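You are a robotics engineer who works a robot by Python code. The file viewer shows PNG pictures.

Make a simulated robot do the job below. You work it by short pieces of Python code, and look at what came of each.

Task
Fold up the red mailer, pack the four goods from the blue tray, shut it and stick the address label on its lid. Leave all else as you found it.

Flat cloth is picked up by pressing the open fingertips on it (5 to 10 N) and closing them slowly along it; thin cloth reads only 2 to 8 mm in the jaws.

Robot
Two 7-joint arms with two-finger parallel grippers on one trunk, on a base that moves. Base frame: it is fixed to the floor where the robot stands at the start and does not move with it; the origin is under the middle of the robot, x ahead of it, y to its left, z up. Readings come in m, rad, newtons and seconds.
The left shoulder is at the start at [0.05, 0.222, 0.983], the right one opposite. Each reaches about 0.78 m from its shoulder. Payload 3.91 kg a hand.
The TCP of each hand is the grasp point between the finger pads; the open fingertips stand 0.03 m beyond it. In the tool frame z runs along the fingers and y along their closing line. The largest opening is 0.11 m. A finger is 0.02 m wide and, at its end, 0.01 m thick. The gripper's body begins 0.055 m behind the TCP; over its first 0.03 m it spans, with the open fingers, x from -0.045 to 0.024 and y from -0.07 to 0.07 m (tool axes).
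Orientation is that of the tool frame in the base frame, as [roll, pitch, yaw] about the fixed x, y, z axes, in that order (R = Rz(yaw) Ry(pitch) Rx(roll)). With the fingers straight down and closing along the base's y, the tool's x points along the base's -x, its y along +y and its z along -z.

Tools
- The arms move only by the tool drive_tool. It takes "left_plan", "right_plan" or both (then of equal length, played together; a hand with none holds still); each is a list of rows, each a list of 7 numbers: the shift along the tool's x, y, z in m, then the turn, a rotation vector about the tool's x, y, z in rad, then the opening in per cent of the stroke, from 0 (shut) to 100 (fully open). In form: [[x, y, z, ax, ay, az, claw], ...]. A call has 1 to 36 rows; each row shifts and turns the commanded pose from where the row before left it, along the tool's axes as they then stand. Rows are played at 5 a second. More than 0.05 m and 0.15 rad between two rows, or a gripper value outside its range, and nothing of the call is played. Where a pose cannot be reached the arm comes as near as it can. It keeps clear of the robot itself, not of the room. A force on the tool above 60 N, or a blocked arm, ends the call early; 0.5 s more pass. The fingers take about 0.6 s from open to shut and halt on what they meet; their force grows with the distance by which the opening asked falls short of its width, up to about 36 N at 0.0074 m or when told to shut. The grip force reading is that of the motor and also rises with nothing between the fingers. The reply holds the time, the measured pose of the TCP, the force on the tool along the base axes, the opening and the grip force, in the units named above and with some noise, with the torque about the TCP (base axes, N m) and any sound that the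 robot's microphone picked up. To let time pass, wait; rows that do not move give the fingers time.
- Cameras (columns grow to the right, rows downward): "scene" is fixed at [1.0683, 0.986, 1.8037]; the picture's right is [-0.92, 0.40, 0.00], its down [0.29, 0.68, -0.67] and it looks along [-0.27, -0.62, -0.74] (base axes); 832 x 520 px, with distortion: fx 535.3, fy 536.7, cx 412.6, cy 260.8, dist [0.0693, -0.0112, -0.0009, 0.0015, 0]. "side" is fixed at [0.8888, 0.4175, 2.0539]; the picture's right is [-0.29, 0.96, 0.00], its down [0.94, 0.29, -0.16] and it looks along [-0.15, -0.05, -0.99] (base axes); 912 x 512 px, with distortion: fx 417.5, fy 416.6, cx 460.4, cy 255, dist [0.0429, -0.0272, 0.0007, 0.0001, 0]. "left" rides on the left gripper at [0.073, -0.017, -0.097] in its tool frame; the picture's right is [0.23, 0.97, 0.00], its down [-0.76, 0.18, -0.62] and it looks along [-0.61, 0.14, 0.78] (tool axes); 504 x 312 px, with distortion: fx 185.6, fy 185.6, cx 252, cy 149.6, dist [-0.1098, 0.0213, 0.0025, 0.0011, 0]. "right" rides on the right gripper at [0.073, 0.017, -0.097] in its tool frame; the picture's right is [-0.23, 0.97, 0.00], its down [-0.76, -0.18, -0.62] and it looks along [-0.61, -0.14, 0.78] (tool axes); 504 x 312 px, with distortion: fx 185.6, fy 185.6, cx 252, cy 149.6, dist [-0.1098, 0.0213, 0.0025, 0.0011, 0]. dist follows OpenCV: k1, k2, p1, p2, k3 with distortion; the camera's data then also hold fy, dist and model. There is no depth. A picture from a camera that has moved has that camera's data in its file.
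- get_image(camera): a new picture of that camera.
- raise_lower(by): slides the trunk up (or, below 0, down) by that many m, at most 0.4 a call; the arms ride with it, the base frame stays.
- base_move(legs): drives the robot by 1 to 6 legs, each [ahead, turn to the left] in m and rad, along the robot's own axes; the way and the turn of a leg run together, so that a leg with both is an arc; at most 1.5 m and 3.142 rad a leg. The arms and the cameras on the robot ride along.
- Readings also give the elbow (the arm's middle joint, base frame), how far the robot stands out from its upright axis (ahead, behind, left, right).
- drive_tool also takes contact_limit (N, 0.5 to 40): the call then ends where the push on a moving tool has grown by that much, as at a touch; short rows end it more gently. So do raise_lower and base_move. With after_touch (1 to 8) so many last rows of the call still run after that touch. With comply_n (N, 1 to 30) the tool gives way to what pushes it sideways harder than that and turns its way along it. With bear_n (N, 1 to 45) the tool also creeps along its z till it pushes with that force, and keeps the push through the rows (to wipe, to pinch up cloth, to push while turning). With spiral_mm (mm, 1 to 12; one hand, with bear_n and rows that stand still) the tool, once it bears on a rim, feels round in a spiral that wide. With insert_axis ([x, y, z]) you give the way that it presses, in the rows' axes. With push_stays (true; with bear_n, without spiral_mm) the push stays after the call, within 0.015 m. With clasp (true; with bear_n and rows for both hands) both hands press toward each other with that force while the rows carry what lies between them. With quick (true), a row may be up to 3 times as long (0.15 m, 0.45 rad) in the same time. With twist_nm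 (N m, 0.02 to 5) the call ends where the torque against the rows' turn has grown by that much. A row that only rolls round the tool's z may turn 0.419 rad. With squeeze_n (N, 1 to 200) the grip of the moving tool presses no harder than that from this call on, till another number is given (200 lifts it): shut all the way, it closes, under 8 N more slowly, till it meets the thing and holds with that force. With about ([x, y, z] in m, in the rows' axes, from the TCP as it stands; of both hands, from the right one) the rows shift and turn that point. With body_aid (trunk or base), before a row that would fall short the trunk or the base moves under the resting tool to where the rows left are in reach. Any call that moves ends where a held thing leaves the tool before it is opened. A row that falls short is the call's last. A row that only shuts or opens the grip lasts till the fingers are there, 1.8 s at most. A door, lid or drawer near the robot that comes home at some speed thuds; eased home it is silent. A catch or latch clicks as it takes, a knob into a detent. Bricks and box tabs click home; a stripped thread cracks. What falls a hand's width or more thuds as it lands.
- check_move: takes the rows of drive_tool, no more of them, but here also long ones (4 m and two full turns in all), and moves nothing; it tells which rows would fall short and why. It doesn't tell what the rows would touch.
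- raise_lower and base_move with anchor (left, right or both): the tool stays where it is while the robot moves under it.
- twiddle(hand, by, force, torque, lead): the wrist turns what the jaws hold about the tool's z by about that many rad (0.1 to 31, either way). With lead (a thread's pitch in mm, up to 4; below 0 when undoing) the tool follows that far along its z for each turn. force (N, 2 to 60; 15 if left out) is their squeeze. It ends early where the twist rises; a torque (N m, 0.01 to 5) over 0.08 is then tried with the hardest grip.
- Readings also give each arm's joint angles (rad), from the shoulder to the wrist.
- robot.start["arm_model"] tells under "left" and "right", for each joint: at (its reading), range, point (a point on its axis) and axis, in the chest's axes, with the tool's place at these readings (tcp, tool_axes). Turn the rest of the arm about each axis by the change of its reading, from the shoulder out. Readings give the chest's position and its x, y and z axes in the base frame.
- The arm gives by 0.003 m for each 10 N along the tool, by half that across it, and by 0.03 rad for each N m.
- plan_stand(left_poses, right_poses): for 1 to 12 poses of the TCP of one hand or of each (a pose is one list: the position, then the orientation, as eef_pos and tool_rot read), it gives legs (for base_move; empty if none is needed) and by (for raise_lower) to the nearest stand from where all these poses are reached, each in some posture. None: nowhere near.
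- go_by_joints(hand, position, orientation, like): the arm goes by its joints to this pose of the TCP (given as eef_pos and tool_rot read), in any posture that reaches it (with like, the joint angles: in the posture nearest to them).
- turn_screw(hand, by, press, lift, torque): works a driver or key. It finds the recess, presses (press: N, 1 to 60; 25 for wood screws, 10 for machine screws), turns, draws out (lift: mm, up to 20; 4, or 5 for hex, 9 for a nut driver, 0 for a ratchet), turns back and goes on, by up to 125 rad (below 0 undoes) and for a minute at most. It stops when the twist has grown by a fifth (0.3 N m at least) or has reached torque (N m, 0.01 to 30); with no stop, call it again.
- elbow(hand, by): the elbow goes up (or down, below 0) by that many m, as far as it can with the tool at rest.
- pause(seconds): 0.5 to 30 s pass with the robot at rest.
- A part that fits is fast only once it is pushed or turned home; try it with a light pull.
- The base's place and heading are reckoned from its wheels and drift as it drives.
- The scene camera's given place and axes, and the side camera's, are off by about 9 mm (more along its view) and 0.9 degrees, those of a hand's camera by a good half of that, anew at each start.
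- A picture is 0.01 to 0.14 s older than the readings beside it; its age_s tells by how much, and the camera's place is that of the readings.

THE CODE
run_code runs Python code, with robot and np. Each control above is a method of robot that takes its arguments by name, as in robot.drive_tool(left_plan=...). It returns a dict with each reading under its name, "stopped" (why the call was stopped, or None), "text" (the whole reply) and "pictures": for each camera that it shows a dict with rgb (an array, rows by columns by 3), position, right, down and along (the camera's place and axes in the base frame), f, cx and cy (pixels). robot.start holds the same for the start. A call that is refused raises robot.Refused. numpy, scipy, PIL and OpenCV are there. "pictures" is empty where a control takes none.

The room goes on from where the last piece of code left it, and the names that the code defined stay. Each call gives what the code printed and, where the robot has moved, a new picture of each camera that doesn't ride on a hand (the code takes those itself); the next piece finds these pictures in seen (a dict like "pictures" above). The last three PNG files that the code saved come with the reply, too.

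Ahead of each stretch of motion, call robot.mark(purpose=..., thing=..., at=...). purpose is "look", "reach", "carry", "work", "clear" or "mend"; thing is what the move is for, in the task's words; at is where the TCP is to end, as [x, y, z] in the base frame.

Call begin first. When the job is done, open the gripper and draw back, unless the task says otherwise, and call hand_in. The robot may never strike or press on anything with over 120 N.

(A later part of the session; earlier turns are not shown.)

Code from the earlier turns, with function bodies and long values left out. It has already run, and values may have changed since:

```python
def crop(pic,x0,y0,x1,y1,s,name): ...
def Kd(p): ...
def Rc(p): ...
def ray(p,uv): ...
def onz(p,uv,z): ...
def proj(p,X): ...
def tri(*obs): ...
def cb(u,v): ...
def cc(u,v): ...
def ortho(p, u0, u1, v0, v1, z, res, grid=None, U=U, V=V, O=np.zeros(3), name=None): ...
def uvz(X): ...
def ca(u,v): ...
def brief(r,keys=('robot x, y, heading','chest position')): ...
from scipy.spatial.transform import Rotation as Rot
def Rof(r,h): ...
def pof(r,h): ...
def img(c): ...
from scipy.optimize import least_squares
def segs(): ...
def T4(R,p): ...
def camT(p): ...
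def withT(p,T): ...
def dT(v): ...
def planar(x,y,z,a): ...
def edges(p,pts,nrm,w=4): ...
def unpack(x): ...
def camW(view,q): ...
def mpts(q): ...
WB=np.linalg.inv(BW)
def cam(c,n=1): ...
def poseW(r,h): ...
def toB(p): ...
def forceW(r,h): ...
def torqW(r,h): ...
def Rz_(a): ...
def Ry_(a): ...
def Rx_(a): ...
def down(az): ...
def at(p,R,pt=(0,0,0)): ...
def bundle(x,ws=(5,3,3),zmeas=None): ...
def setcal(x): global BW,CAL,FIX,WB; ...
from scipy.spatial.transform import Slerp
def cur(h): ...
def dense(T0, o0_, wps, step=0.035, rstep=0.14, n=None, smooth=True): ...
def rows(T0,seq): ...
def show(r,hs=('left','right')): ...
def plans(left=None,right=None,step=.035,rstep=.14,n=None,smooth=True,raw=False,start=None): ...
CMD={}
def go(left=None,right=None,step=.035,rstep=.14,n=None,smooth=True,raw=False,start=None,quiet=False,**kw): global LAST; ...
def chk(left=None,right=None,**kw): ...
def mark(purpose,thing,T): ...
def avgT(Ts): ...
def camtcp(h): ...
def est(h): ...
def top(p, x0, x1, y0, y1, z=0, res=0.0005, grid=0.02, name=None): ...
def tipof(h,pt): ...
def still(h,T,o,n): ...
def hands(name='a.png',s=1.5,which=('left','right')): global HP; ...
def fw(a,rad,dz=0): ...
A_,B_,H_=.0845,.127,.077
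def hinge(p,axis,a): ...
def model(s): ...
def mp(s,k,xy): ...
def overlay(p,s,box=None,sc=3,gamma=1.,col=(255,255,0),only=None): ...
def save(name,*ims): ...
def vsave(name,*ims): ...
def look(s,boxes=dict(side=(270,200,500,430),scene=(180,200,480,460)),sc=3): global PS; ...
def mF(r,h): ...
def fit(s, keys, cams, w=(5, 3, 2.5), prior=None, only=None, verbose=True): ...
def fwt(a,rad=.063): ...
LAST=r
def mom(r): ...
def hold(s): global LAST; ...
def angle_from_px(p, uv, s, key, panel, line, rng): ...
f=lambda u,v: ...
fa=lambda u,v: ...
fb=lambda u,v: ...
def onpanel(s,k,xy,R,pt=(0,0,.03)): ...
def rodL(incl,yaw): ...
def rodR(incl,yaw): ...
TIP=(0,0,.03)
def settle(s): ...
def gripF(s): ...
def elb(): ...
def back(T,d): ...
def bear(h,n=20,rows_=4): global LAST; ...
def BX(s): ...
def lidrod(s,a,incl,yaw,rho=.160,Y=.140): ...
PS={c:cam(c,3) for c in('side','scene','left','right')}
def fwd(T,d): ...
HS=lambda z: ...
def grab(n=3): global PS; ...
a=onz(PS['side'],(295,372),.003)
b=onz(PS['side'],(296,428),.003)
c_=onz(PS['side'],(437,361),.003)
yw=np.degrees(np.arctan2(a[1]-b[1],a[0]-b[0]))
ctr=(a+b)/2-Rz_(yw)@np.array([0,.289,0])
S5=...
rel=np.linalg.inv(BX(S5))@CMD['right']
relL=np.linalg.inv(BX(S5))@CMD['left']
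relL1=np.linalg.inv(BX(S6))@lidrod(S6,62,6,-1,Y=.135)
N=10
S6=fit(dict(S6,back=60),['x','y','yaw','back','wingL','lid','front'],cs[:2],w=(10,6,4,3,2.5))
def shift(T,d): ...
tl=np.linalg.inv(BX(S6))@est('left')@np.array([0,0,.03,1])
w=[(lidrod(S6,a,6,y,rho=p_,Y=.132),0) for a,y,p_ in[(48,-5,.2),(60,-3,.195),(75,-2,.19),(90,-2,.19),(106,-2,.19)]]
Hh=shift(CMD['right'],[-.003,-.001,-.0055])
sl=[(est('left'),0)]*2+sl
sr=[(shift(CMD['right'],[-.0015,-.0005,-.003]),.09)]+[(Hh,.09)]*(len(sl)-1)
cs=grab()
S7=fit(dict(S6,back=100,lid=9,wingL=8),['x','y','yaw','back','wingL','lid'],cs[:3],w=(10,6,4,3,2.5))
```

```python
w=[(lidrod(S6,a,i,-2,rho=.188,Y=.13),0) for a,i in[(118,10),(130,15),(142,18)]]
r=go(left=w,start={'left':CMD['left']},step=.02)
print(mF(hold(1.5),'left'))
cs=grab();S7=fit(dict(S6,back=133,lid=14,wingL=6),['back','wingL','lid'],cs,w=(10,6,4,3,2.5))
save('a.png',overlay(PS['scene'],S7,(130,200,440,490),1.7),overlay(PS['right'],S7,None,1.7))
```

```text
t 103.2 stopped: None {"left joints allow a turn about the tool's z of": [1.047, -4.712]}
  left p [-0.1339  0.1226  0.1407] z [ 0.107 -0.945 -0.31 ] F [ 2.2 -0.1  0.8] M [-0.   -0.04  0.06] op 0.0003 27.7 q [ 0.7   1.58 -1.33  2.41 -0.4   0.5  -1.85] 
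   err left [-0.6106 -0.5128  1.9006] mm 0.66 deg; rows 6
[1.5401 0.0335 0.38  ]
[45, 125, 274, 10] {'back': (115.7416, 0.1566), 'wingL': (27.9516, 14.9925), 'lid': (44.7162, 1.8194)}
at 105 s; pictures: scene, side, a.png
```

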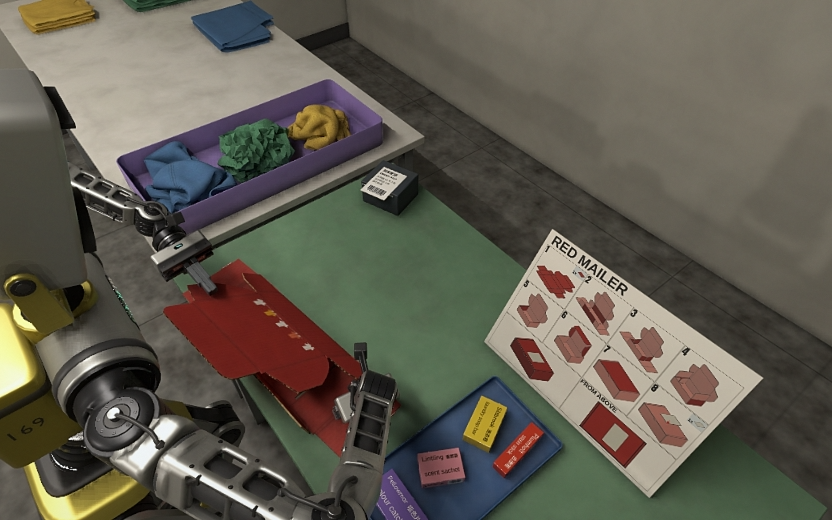

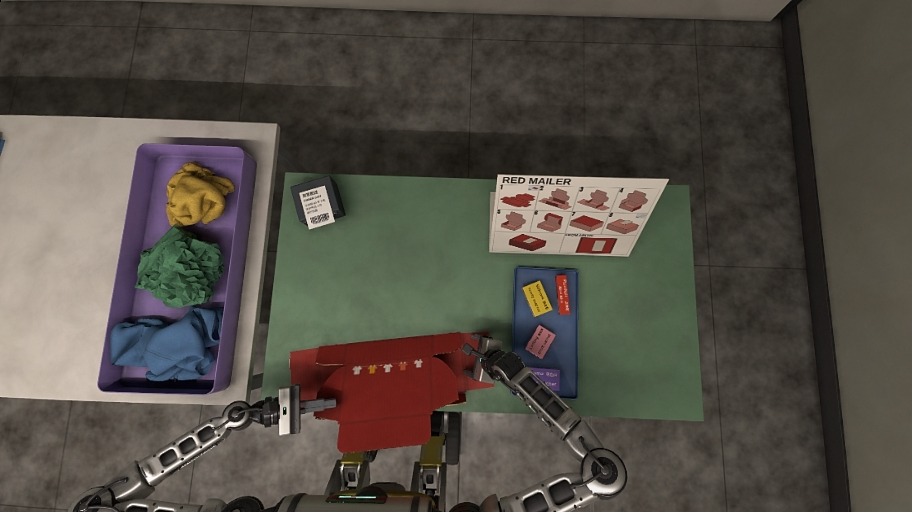

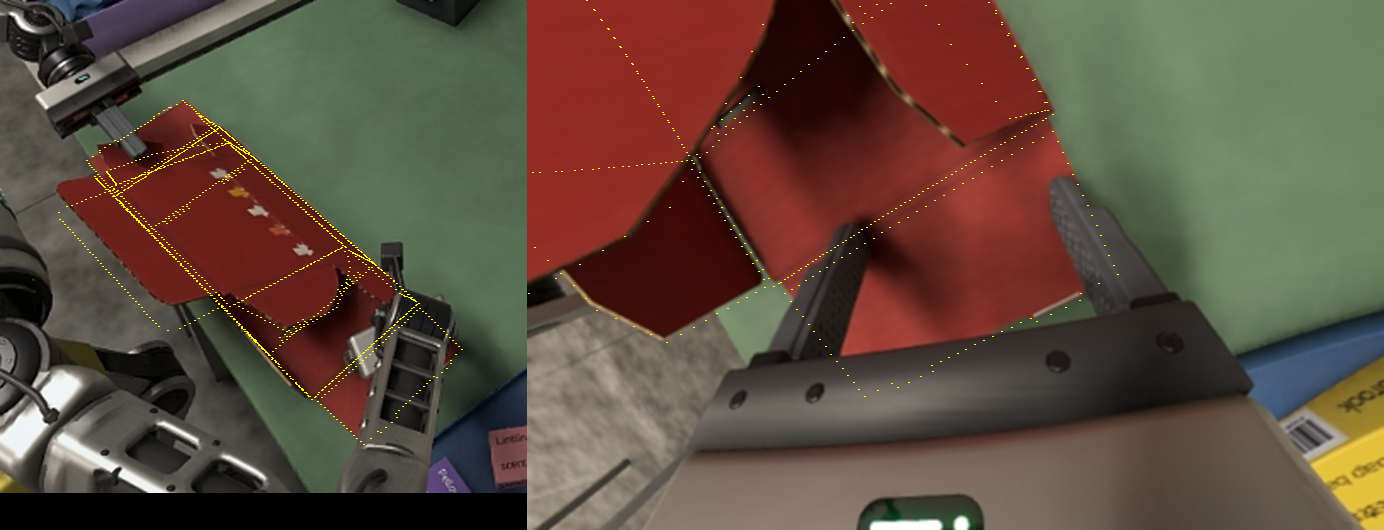

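```python
def fitp(s,keys,obs,quiet=False):
    sc_=np.array([.01 if k in('x','y','z') else 3 if k in('yaw','pitch','roll') else 30 for k in keys]);x0=np.array([s.get(k,0.) for k in keys],float)
    def res(x):
        t=dict(s,**dict(zip(keys,x)));return np.concatenate([proj(p,mp(t,k,xy))[0]-np.array(uv) for p,uv,k,xy in obs]+[(x-x0)/sc_])
    o=least_squares(res,x0,x_scale=sc_);t=dict(s,**dict(zip(keys,map(float,o.x))))
    if not quiet: print({k:round(t[k],4) for k in keys},'res',o.fun[:2*len(obs)].round(1))
    return t
S7=fitp(dict(S6,back=133,lid=14,wingL=6),['back','lid'],[(PS['right'],(254.7,85.3),'earBR',(.143,-.2048)),(PS['scene'],(329,369),'wingR',(.205,-.169)),(PS['scene'],(298,391),'wingR',(.296,-.1855))][:1]+[(PS['scene'],(298,391),'wingR',(.296,-.1855))])
save('a.png',overlay(PS['scene'],S7,(130,200,440,490),2),overlay(PS['side'],S7,(270,300,520,480),3))
print(mF(hold(3),'left'))
```

```text
{'back': 135.1818, 'lid': 7.805} res [2.  2.6 0.2 0.1]
[1.1828 0.1319 0.39  ]
at 108 s; pictures: scene, side, a.png
```

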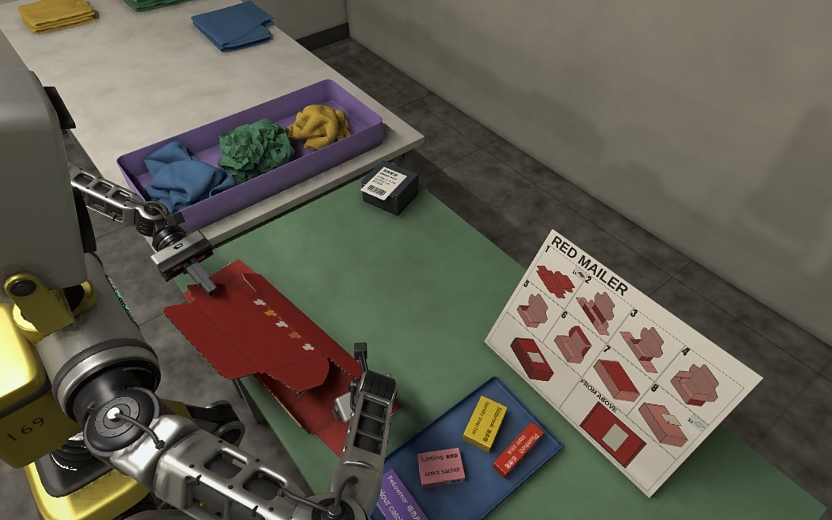

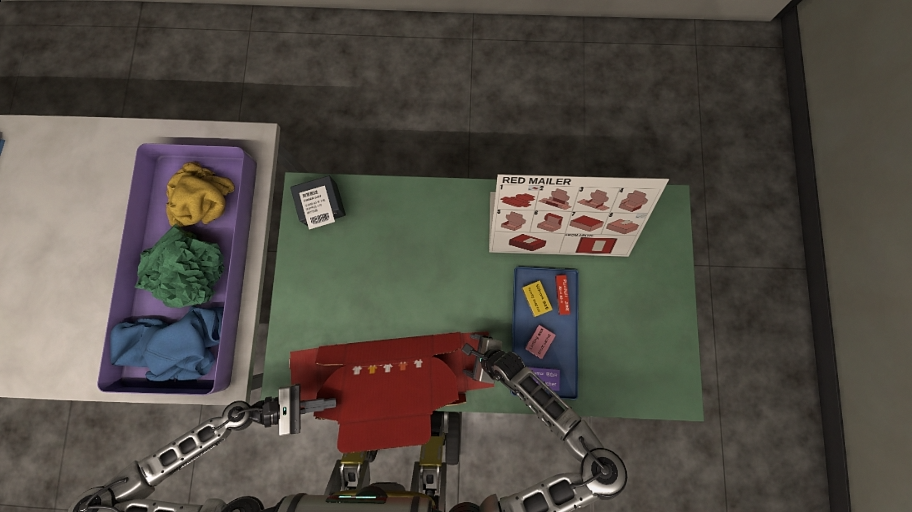

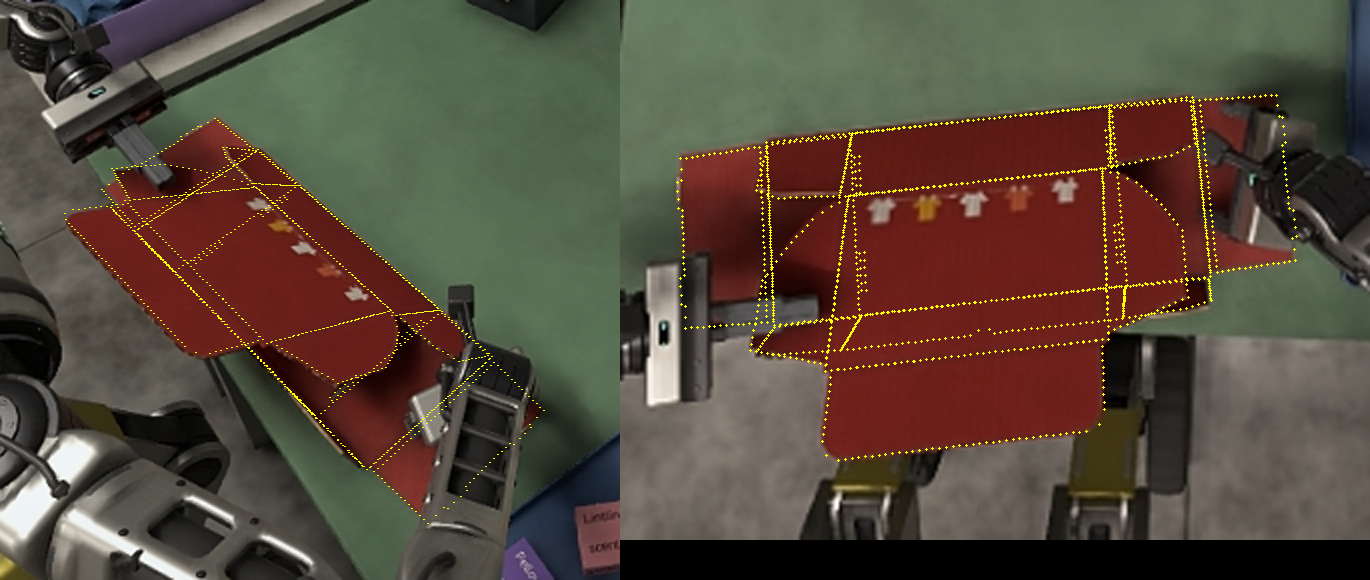

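```python
r=go(left=[(lidrod(S6,146,18,-2,rho=.188,Y=.13),0)],start={'left':CMD['left']},quiet=True)
for s_ in(2,5,8): print(mF(hold(s_),'left'))
w=[(lidrod(S6,a,i,-2,rho=p_,Y=.135),0) for a,i,p_ in[(130,15,.188),(112,12,.188),(94,12,.185),(76,12,.18),(58,14,.175)]]
mark('clear','red mailer lid',w[-1][0])
r=go(left=w,start={'left':CMD['left']},step=.028)
print(mF(hold(1.),'left'))
cs=grab();S8=fit(dict(S6,back=68,lid=3,wingL=4),['x','y','yaw','back','wingL','lid'],cs[:2],w=(10,6,4,3,2.5))
save('a.png',overlay(PS['scene'],S8,(150,170,470,490),1.7),overlay(PS['left'],S8,None,1.7))
```

```text
[ 1.3178 -1.0731  1.09  ]
[ 0.7867 -0.9272  1.23  ]
[ 0.8216 -0.6964  1.15  ]
t 126.0 stopped: None {"left joints allow a turn about the tool's z of": [1.571, -5.236]}
  left p [0.1089 0.1619 0.1517] z [ 0.099 -0.967 -0.234] F [ 0.1 -0.3  0. ] M [ 0.03  0.03 -0.01] op 0.0003 27.7 q [ 1.06  0.99 -1.26  1.42 -0.44  1.04 -1.62] 
   err left [0.957  0.1574 2.5895] mm 0.5 deg; rows 11
[-0.158   0.1582 -0.19  ]
[62, 105] {'x': (-0.0586, 0.0003), 'y': (-0.0267, 0.0003), 'yaw': (7.5188, 0.0644), 'back': (74.9354, 0.4986), 'wingL': (14.6258, 0.8257), 'lid': (-4.2314, 0.7752)}
at 127 s; pictures: scene, side, a.png
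```

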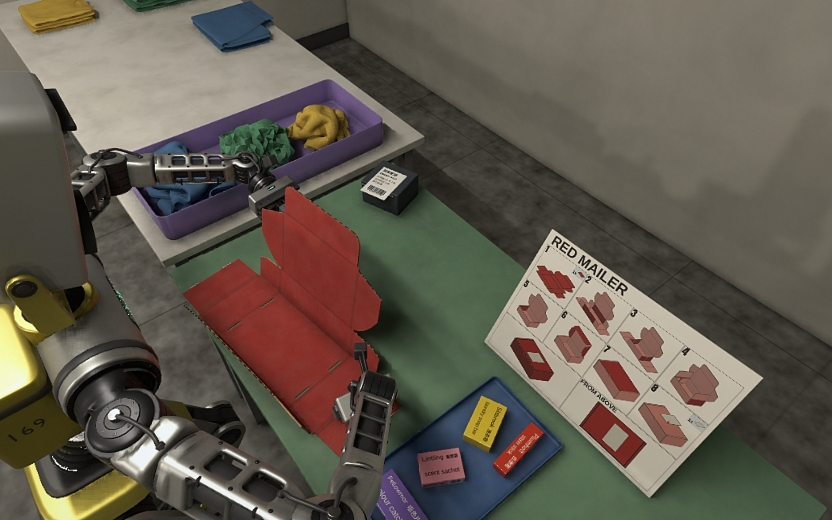

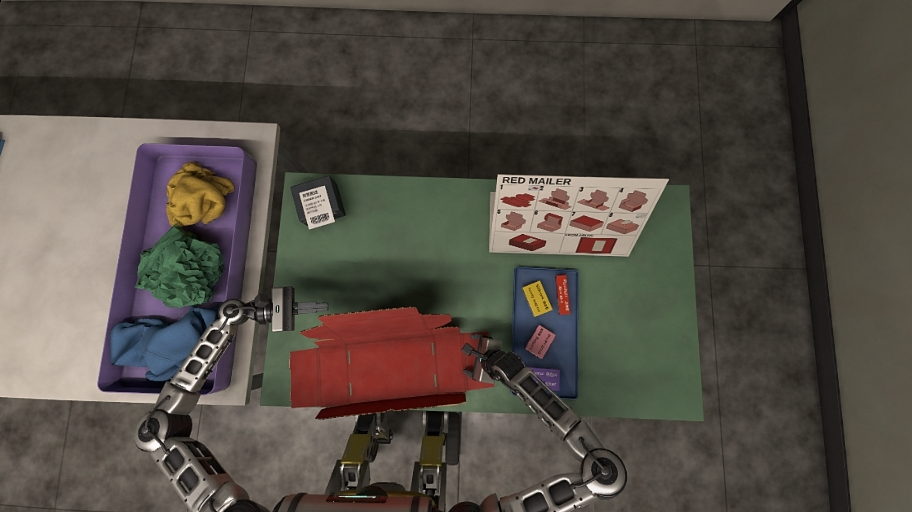

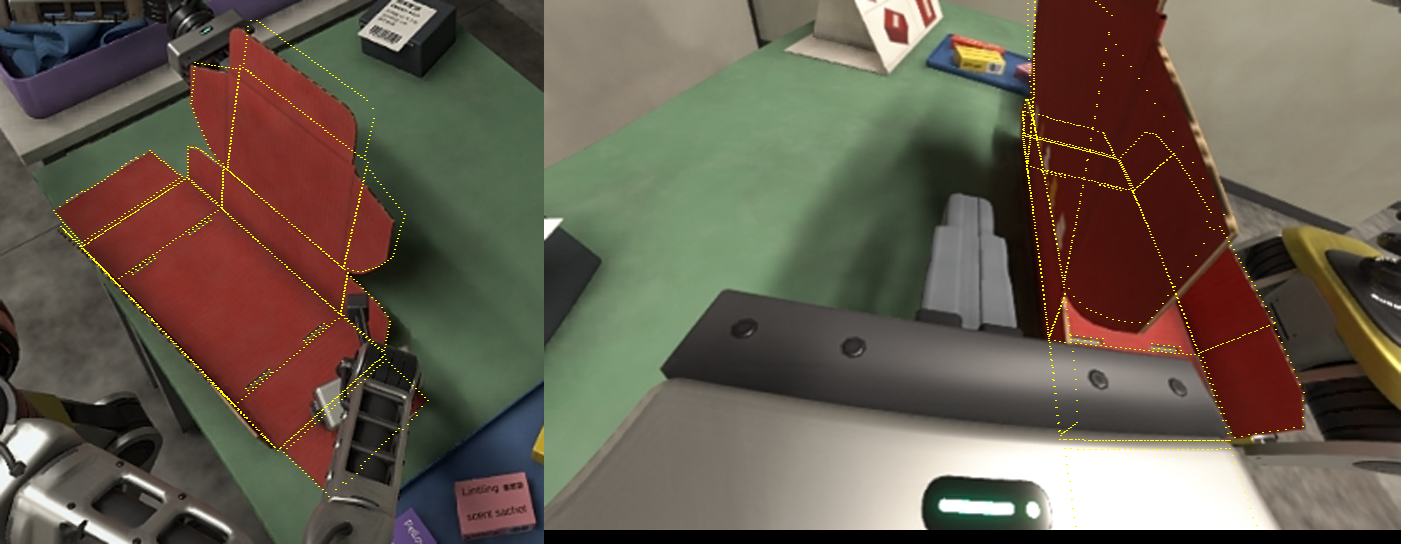

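```python
S8=fit(dict(S8,back=75,lid=2,wingL=4),['x','y','yaw','back','wingL','lid','front','wingR'],cs[:3],w=(4,3,2.5))
save('a.png',overlay(PS['scene'],S8,(150,170,470,490),1.7),overlay(PS['left'],S8,None,1.7))
```

```text
[72, 136, 29] {'x': (-0.0582, 0.0004), 'y': (-0.0269, 0.0003), 'yaw': (7.6406, 0.0783), 'back': (75.0406, 0.6383), 'wingL': (6.0015, 0.5308), 'lid': (2.5448, 0.779), 'front': (77.6794, 0.3524), 'wingR': (1.177, 0.5965)}
at 127 s; pictures: a.png
```

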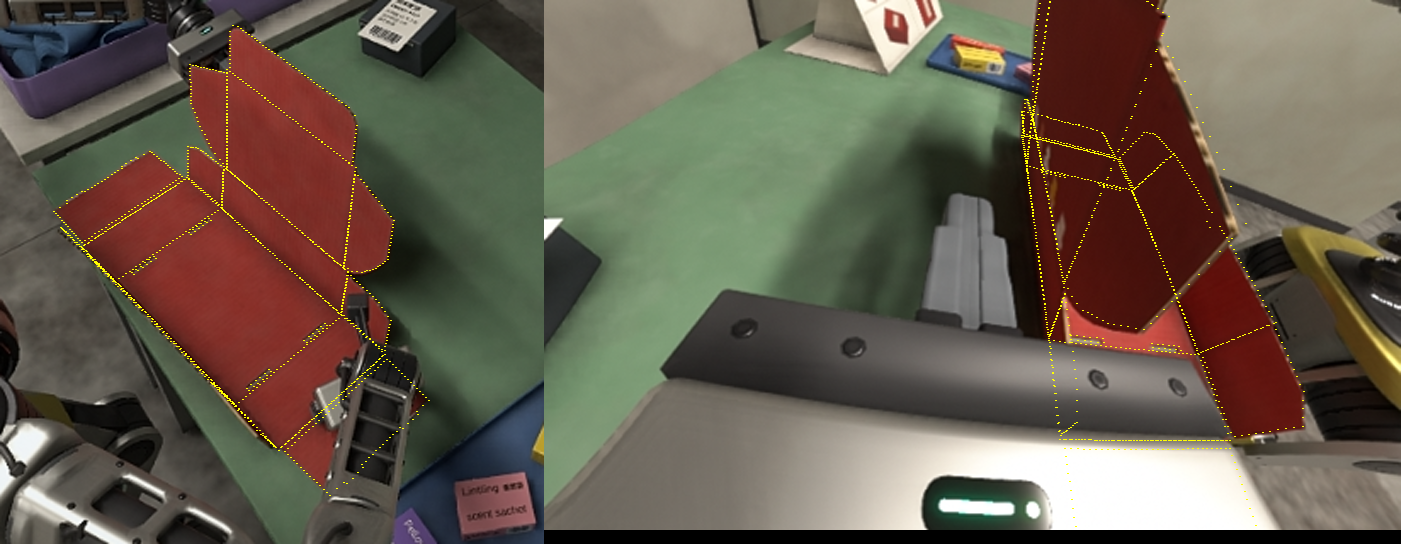

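```python
def touch(s,k,xy,R,side=-1,gap=0.):
    # shut fingertips touching the outer (side=-1) or inner (+1) face of panel k at flat point xy; R in the box frame
    T=model(s)[k][0];n=side*T[:3,2];Rw=Rz_(s['yaw'])@R;p=(T@np.array([*xy,0,1.]))[:3]
    off=.0015+gap+.01*(abs(n@Rw[:,0])+abs(n@Rw[:,1]));return at(p+off*n,Rw,TIP)
def bp(s,p,R): return BX(s)@at(p,R,TIP)
def earpath(s,k,angs,yaws,rod,sdist=.056,h=.019,incl=40):
    sx=1 if k[3]=='B' else -1;sy=1 if k[4]=='L' else -1;out=[]
    for a,y in zip(angs,yaws):
        T=touch(dict(s,**{k:a}),k,(sx*(A_+h),sy*(.125+sdist)),rod(incl,y));T[2,3]+=(.019-(T@np.array([0,0,.03,1]))[2]);out.append((T,0))
    return out
pre=[(bp(S8,[.150,.20,.085],rodL(28,-10)),0),(bp(S8,[.118,.183,.024],rodL(40,-15)),0)]
sw=earpath(S8,'earBL',[0,22,45,68,90,114,138],[-15,-12,-6,2,10,17,22],rodL)
for T,_ in sw: print((np.linalg.inv(BX(S8))@T@np.array([0,0,.03,1]))[:3])
mark('reach','red mailer back left ear',sw[0][0])
r=go(left=pre,start={'left':CMD['left']},step=.035,quiet=True)
mark('work','red mailer back left ear',sw[-1][0])
r=go(left=sw,start={'left':CMD['left']},step=.015);print(mF(hold(1.),'left'))
cs=grab();S9=dict(S8,earBL=138)
save('a.png',overlay(PS['scene'],S9,(150,170,470,490),1.7),overlay(PS['left'],S9,None,1.7))
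```

```text
[0.1033 0.181  0.019 ]
[0.0825 0.1825 0.019 ]
[0.0607 0.1744 0.019 ]
[0.0436 0.1572 0.019 ]
[0.0353 0.1346 0.019 ]
[0.0368 0.1097 0.019 ]
[0.0461 0.09   0.019 ]
t 131.0 stopped: None {"left joints allow a turn about the tool's z of": [3.84, -3.84]}
  left p [-0.036   0.0878  0.0414] z [ 0.377 -0.665 -0.645] F [-0.7  0.1  0.4] M [ 0.02 -0.05  0.01] op 0.0003 28.0 q [ 0.87  1.14 -1.49  2.26 -2.38  0.48  0.27] 
   err left [-0.2051 -0.6569  3.075 ] mm 0.17 deg; rows 11
[-0.3     0.5536  0.4   ]
at 132 s; pictures: scene, side, a.png
```

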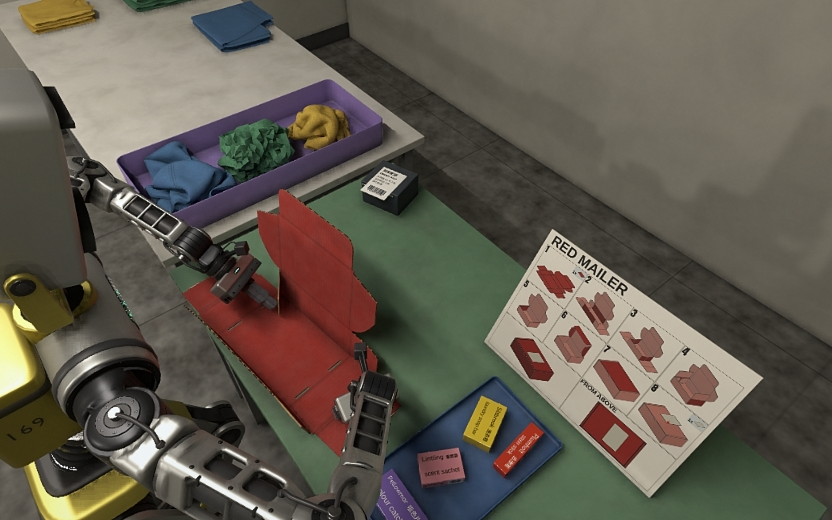

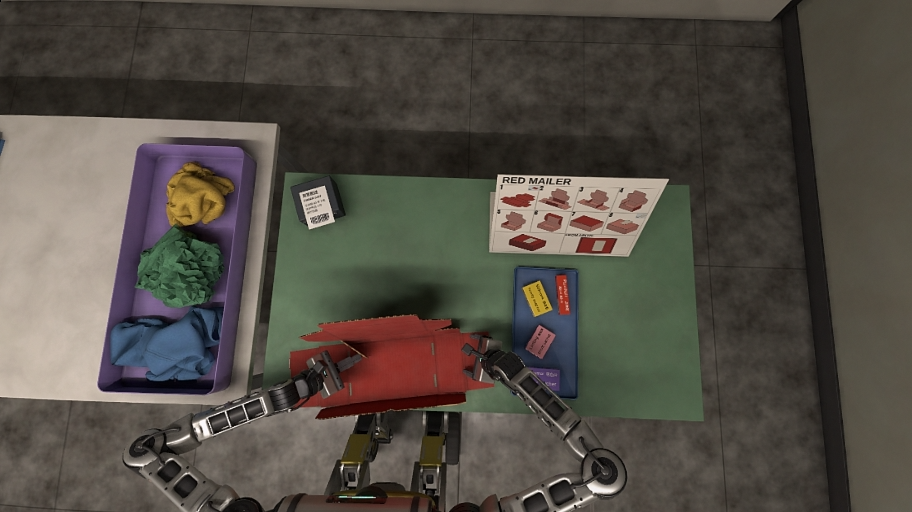

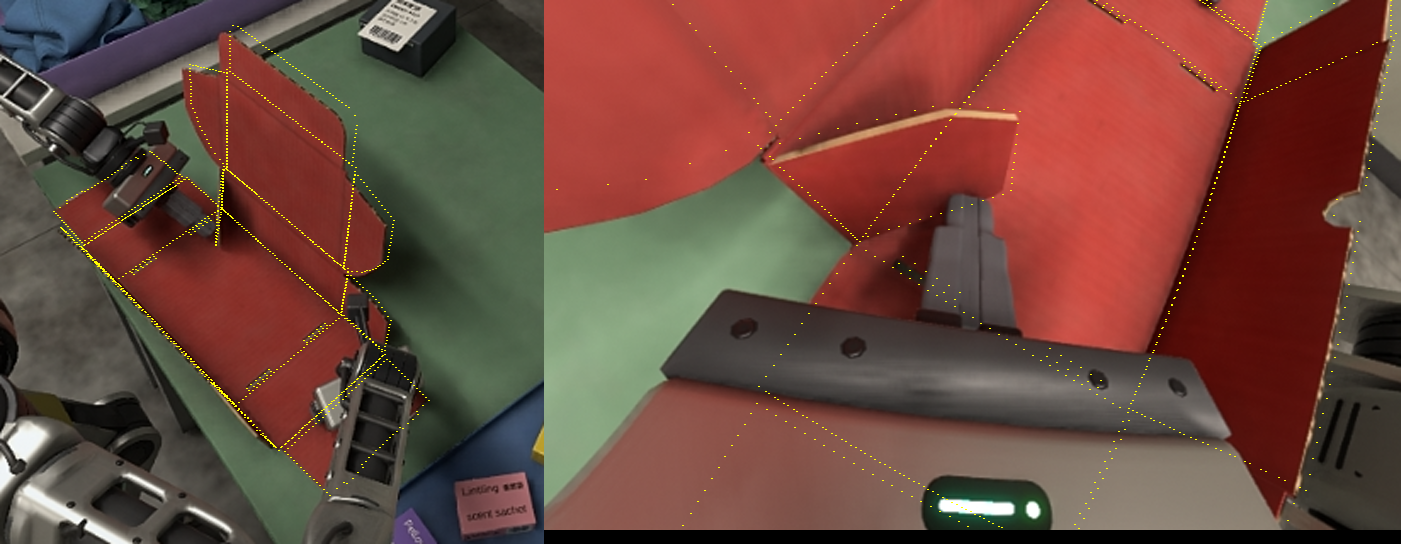

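```python
r=go(left=earpath(dict(S8,back=77),'earBL',[143],[22],rodL),start={'left':CMD['left']},quiet=True)
for s_ in(1.5,6.5): print(mF(hold(s_),'left'))
sw=earpath(S8,'earFL',[0,22,45,68,90,114,141],[15,12,6,0,-6,-10,-14],rodL)
out=[(bp(S8,[.030,.125,.021],rodL(40,18)),0),(bp(S8,[.012,.18,.024],rodL(40,15)),0),(bp(S8,[-.05,.228,.028],rodL(40,15)),0),(bp(S8,[-.112,.222,.026],rodL(40,15)),0),(bp(S8,[-.113,.19,.021],rodL(40,15)),0)]
mark('reach','red mailer front left ear',sw[0][0])
c=chk(left=out+sw,start={'left':CMD['left']},step=.03)
if 'every row is in reach' in c['text']:
    r=go(left=out,start={'left':CMD['left']},step=.03)
    cs=grab();S9=fit(dict(S8,earBL=80,back=78),['back','lid'],cs[:2],w=(4,3,2.5),only=('lid','tuck','wing'))
    save('a.png',overlay(PS['side'],S9,(270,290,520,440),3),overlay(PS['left'],S9,None,1.7))
```

```text
[-0.5911  0.2819  0.61  ]
[-0.3919  0.2154  0.58  ]
15 rows: left hand would fall short: row 9 (row 9: joint 4 at its end (1 is at the shoulder); short by 0.013 m and 0.0 rad; another posture of the arm reaches the last pose; with body_aid the robot looks for a place from which the rows are in reach)
at 141 s; pictures: scene, side
```

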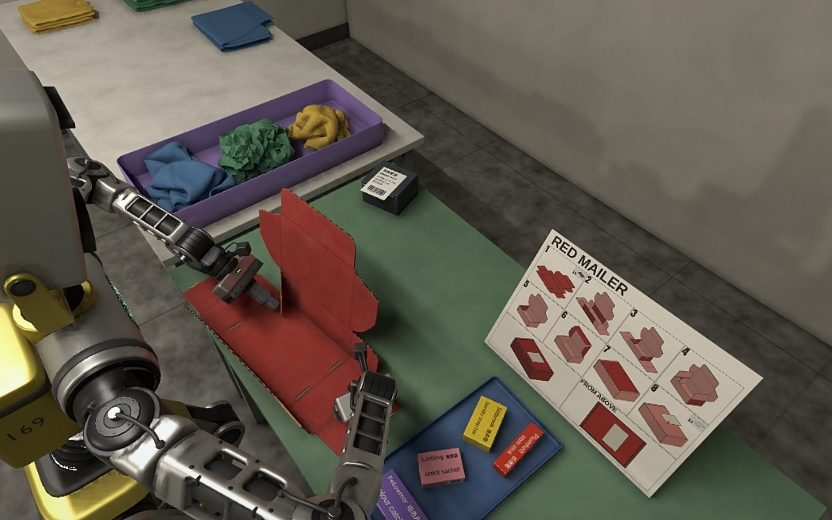

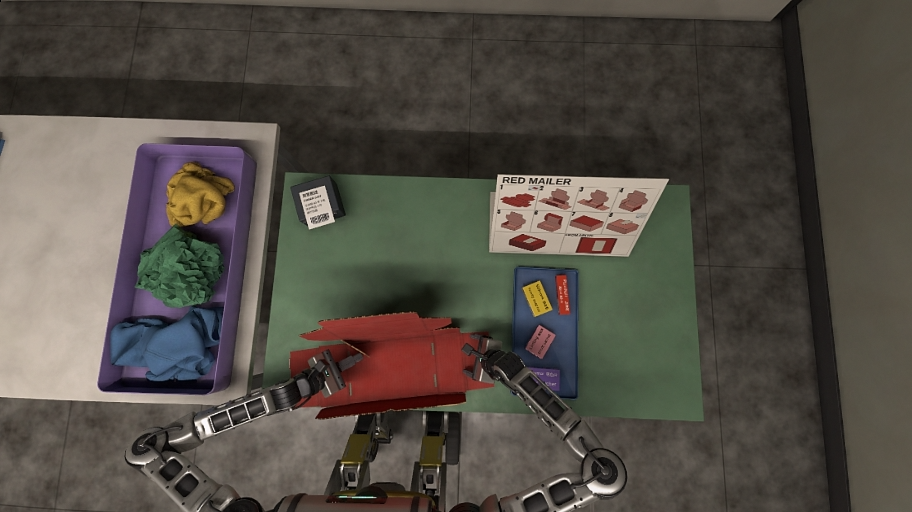

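```python
AM=robot.start['arm_model']
def fk(h,q):
    m=AM[h];T=np.eye(4);pts=[]
    for i in range(7):
        a=np.array(m['axis'][i]);a/=np.linalg.norm(a);p=np.array(m['point'][i]);pts.append((T@np.r_[p,1])[:3])
        R=Rot.from_rotvec(a*(q[i]-m['at'][i])).as_matrix();T=T@T4(R,p-R@p)
    return T@T4(np.array(m['tool_axes']).T,m['tcp']),np.array(pts)
for q4 in(2.513,2.4,.3,.035):
    q=np.array(AM['left']['at']);q[3]=q4;T,p=fk('left',q);print(q4,np.linalg.norm(p[5]-p[1]))
def chestT(): return WB@T4(np.array(LAST['chest axes']).T,LAST['chest position'])
def wd(h,T):
    sh=(chestT()@np.array([.05,.2222 if h=='left' else -.2222,0,1]))[:3];return float(np.linalg.norm(T[:3,3]-.19*T[:3,2]-sh))
sw=[earpath(S8,'earFL',[a],[y],rodL,incl=i,h=.021)[0] for a,y,i in zip([0,22,45,68,90,114,143],[8,6,2,-3,-8,-11,-14],[29,30,33,36,39,40,40])]
out=[(bp(S8,[.030,.125,.021],rodL(39,18)),0),(bp(S8,[.012,.18,.024],rodL(35,12)),0),(bp(S8,[-.05,.226,.028],rodL(31,8)),0),(bp(S8,[-.112,.22,.026],rodL(29,8)),0),(bp(S8,[-.113,.19,.021],rodL(29,8)),0)]
print([round(wd('left',T),3) for T,_ in out+sw]);print([(T[:3,3]-.19*T[:3,2]).round(3) for T,_ in out])
```

```text
2.513 0.21915359027519907
2.4 0.2495326344942038
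0.3 0.5850778563333237
0.035 0.5863059440802958
[0.283, 0.3, 0.295, 0.269, 0.258, 0.26, 0.271, 0.28, 0.29, 0.296, 0.298, 0.295]
[array([-0.119,  0.255,  0.159]), array([-0.131,  0.323,  0.15 ]), array([-0.189,  0.372,  0.141]), array([-0.25 ,  0.362,  0.133]), array([-0.247,  0.332,  0.128])]
at 141 s; pictures: none, as the robot has not moved
```

```python
mark('reach','red mailer front left ear',sw[0][0])
r=go(left=out[:3],start={'left':CMD['left']},step=.03)
cs=grab();S9=dict(S8,earBL=80,back=77)
save('a.png',overlay(PS['side'],S9,(270,290,520,440),3),overlay(PS['left'],S9,None,1.7))
```

```text
t 142.3 stopped: None {"left joints allow a turn about the tool's z of": [0.873, -6.283]}
  left p [-0.1465  0.212   0.0431] z [ 0.238 -0.825 -0.513] F [-0.1 -0.3 -0.7] M [ 0.03 -0.   -0.03] op 0.0003 27.9 q [ 0.81  1.69 -1.71  2.24 -0.34  0.46 -2.14] 
   err left [-1.8289 -3.2148 -0.3925] mm 0.48 deg; rows 6
at 142 s; pictures: scene, side, a.png
```

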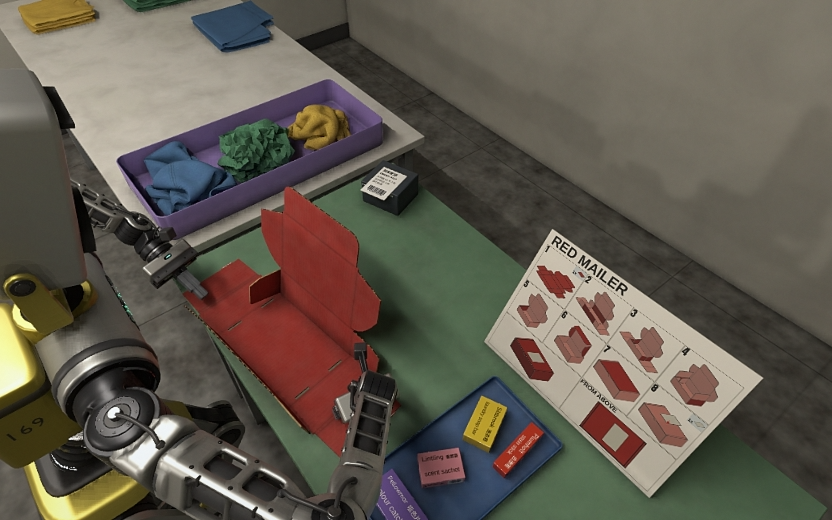

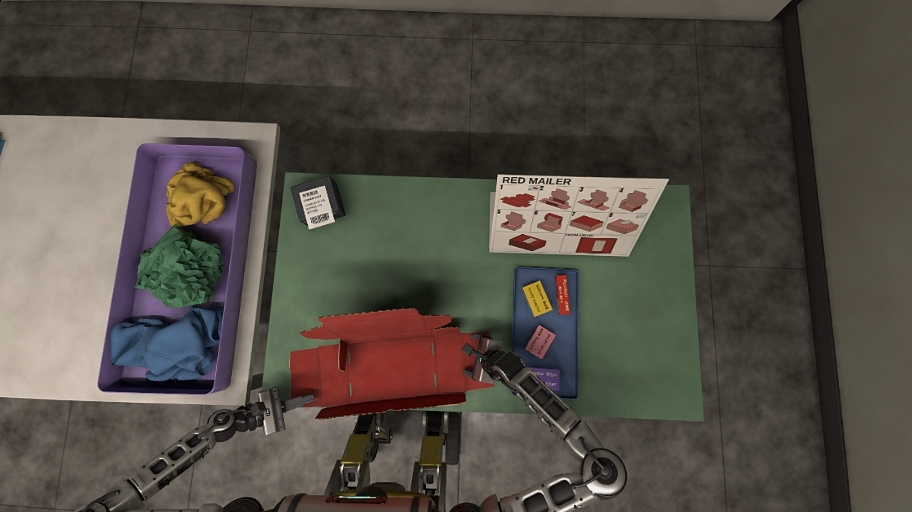

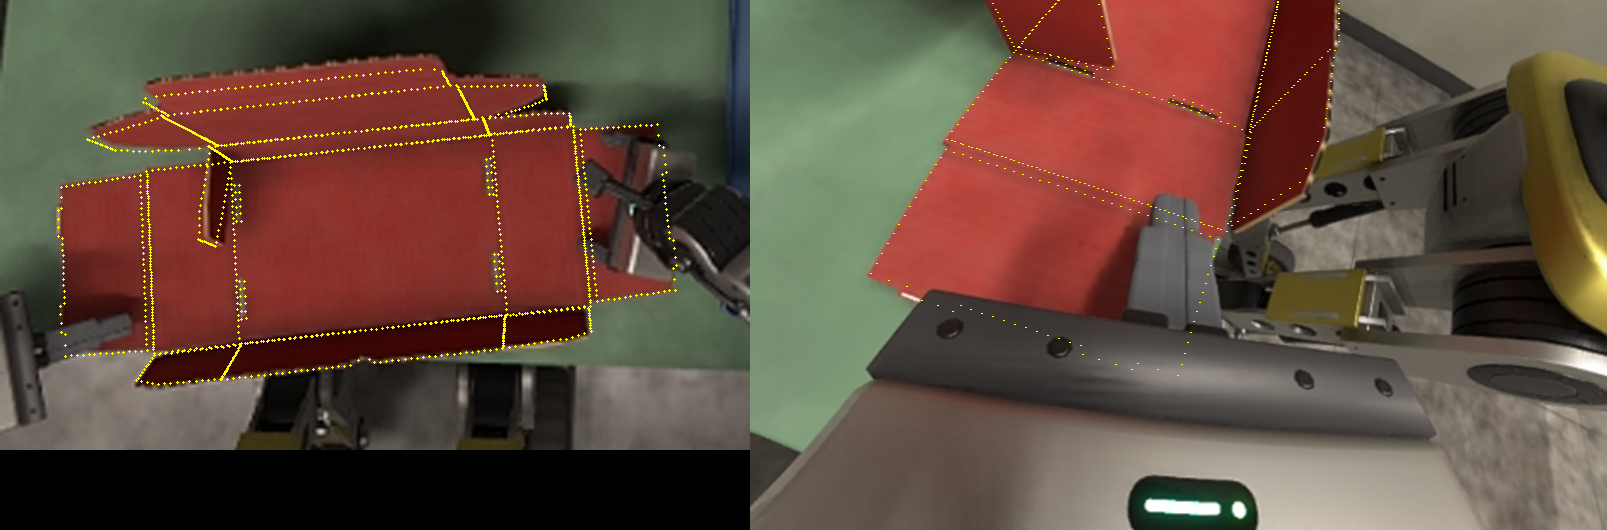

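```python
r=go(left=out[3:],start={'left':CMD['left']},step=.025,quiet=True)
mark('work','red mailer front left ear',sw[-1][0])
r=go(left=sw,start={'left':CMD['left']},step=.015);print(mF(hold(1.),'left'))
cs=grab();S9=dict(S8,earBL=81,back=74,earFL=143)
save('a.png',overlay(PS['side'],S9,(270,290,520,440),3),overlay(PS['left'],S9,None,1.7))
```

```text
t 146.1 stopped: None {"left joints allow a turn about the tool's z of": [1.92, -4.712]}
  left p [-0.1132  0.0727  0.0411] z [-0.08  -0.765 -0.639] F [-0.6  0.8  0.7] M [ 0.01 -0.01  0.01] op 0.0003 28.0 q [ 1.07  1.13 -1.7   2.23 -1.4   0.56 -0.96] 
   err left [ 0.8465 -3.3094  2.775 ] mm 0.38 deg; rows 11
[0.3671 0.3412 0.42  ]
at 147 s; pictures: scene, side, a.png
```

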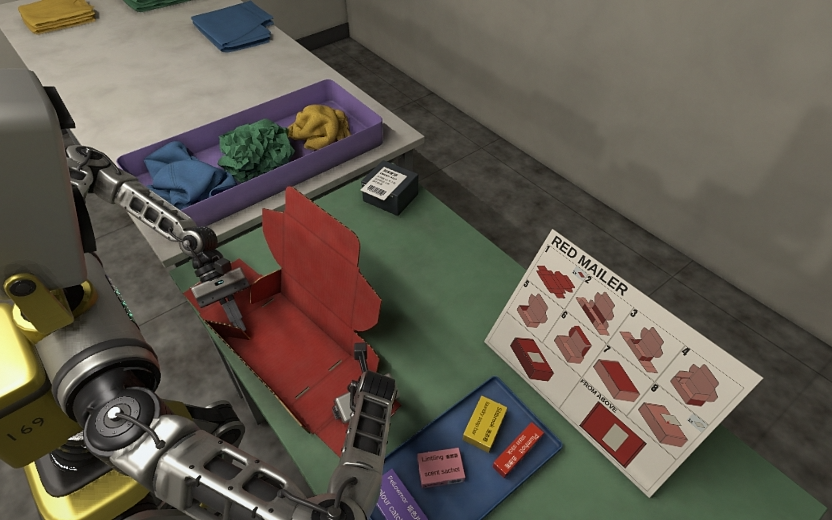

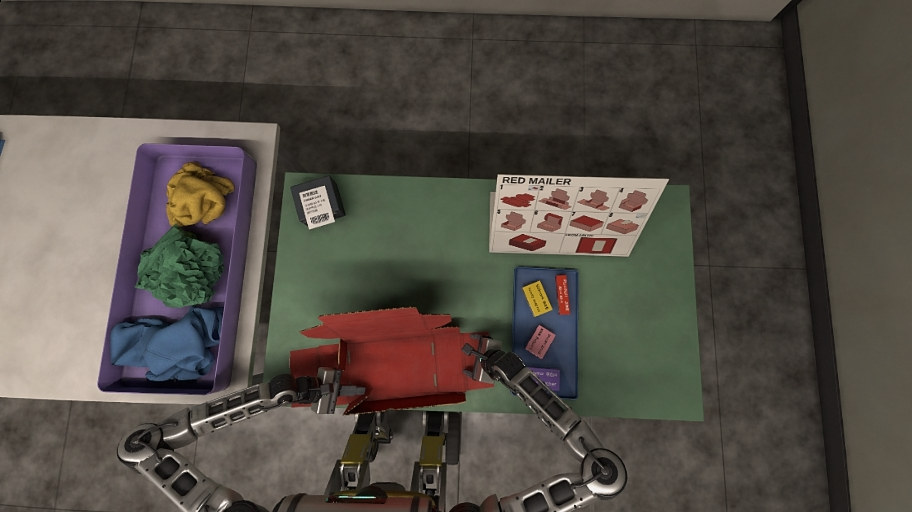

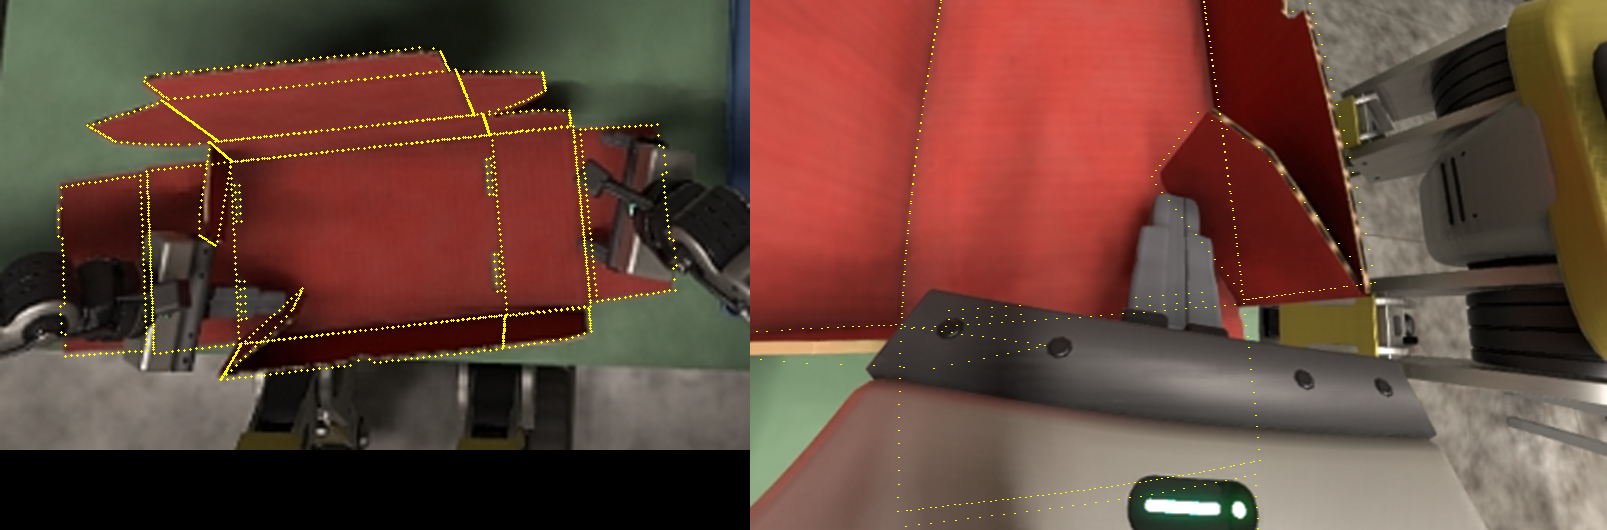

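```python
hold(6.)
RV=down(-90)
w=[(bp(S8,[-.034,.125,.024],rodL(44,-8)),0),(bp(S8,[-.03,.158,.05],rodL(54,-4)),0),(bp(S8,[-.05,.145,.10],rodL(70,0)),.01),(bp(S8,[-.088,.075,.102],rodL(88,0)),.04),(bp(S8,[-.092,.06,.07],RV),.045),(bp(S8,[-.088,.06,.013],RV),.04)]
print([round(wd('left',T),3) for T,_ in w])
mark('reach','red mailer front wall',w[-1][0])
r=go(left=w[:4],start={'left':shift(CMD['left'],[0,-.003,.002])},step=.03)
cs=grab();S9=dict(S8,earBL=81,back=74,earFL=84)
save('a.png',overlay(PS['scene'],S9,(150,170,470,490),1.7),overlay(PS['left'],S9,None,1.7))
```

```text
[0.282, 0.249, 0.203, 0.242, 0.26, 0.277]
t 154.7 stopped: None {'left hand out of reach, approached as far as the arm can': 'row 5 (row 5: joint 4 at its end (1 is at the shoulder); short by 0.026 m and 0.122 rad)', "left joints allow a turn about the tool's z of": [2.618, -3.142]}
  left p [-0.1176  0.133   0.1076] z [ 0.049 -0.457 -0.888] F [ 0.1 -0.4  0.1] M [ 0.01 -0.    0.  ] op 0.01 0.1 q [ 1.36  1.29 -1.64  2.51 -1.69  1.   -0.27] 
   err left [ 37.8979  96.1736 -24.4231] mm 25.43 deg; rows 8
at 155 s; pictures: scene, side, a.png
```

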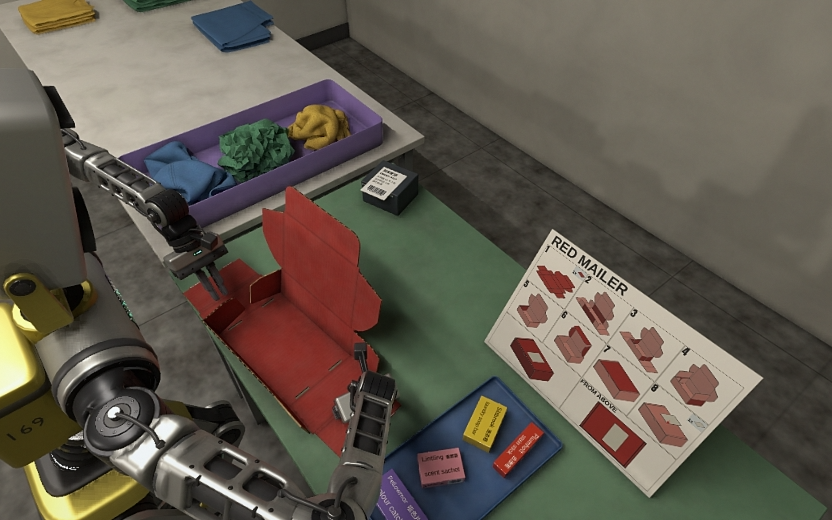

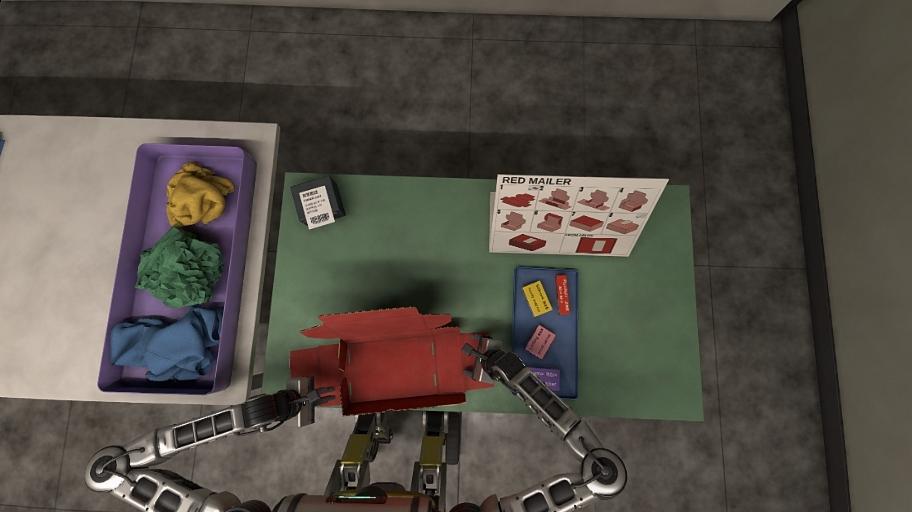

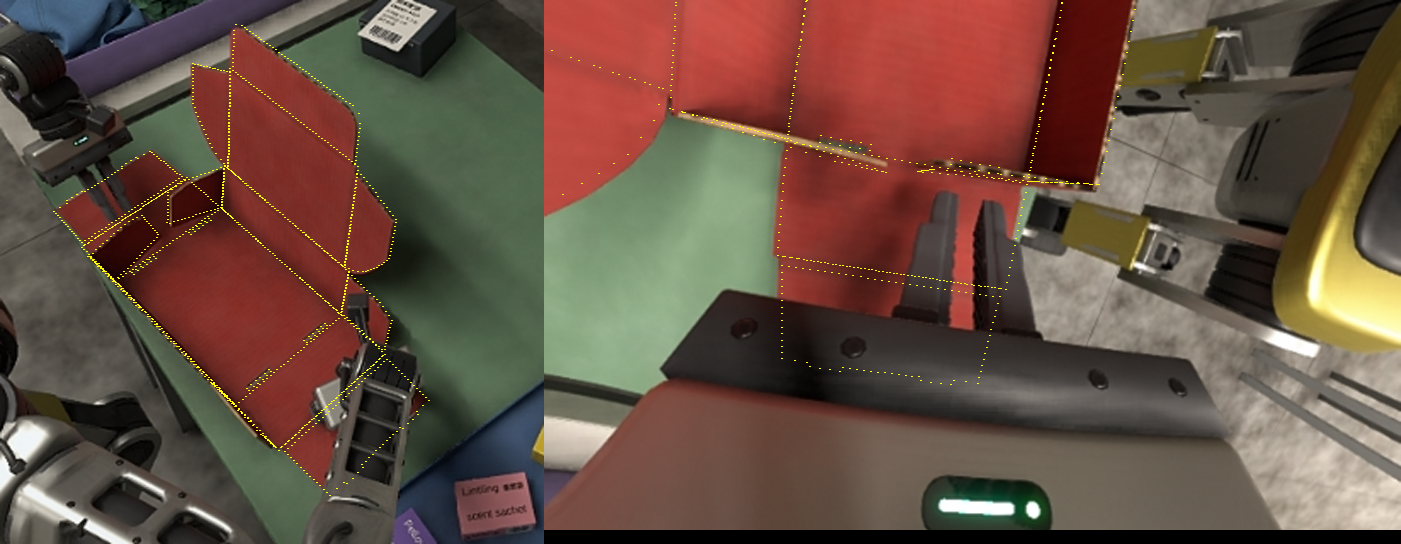

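```python
_plans=plans
def plans(*a,**k):
    pl,sq=_plans(*a,**k)
    for h in sq:
        d=[wd(h,T) for T,_ in sq[h]]
        assert min(d)>.2215 and max(d)<.583,(h,np.round(d,3))
    return pl,sq
w=[(at([-0.088,0.105,0.103],rodL(72,3),TIP),.015),(at([-0.105,0.06,0.105],rodL(84,6),TIP),.03),(bp(S8,[-.090,.058,.098],RV),.045),(bp(S8,[-.092,.058,.065],RV),.045),(bp(S8,[-.087,.058,.013],RV),.04)]
print([round(wd('left',T),3) for T,_ in w])
r=go(left=w,start={'left':est('left')},step=.03)
hands(which=('left',),s=1.5)
```

```text
[0.25, 0.261, 0.261, 0.263, 0.281]
t 157.9 stopped: None {"left joints allow a turn about the tool's z of": [3.665, -2.618]}
  left p [-0.1517  0.0203  0.046 ] z [ 0.     0.001 -1.   ] F [0.5 0.8 0.1] M [-0.02  0.01  0.  ] op 0.0396 0.0 q [ 1.43  0.35 -1.84  2.29 -1.89  1.43  0.54] 
   err left [0.4221 1.2195 2.9586] mm 0.08 deg; rows 9
at 158 s; pictures: scene, side, a.png
```

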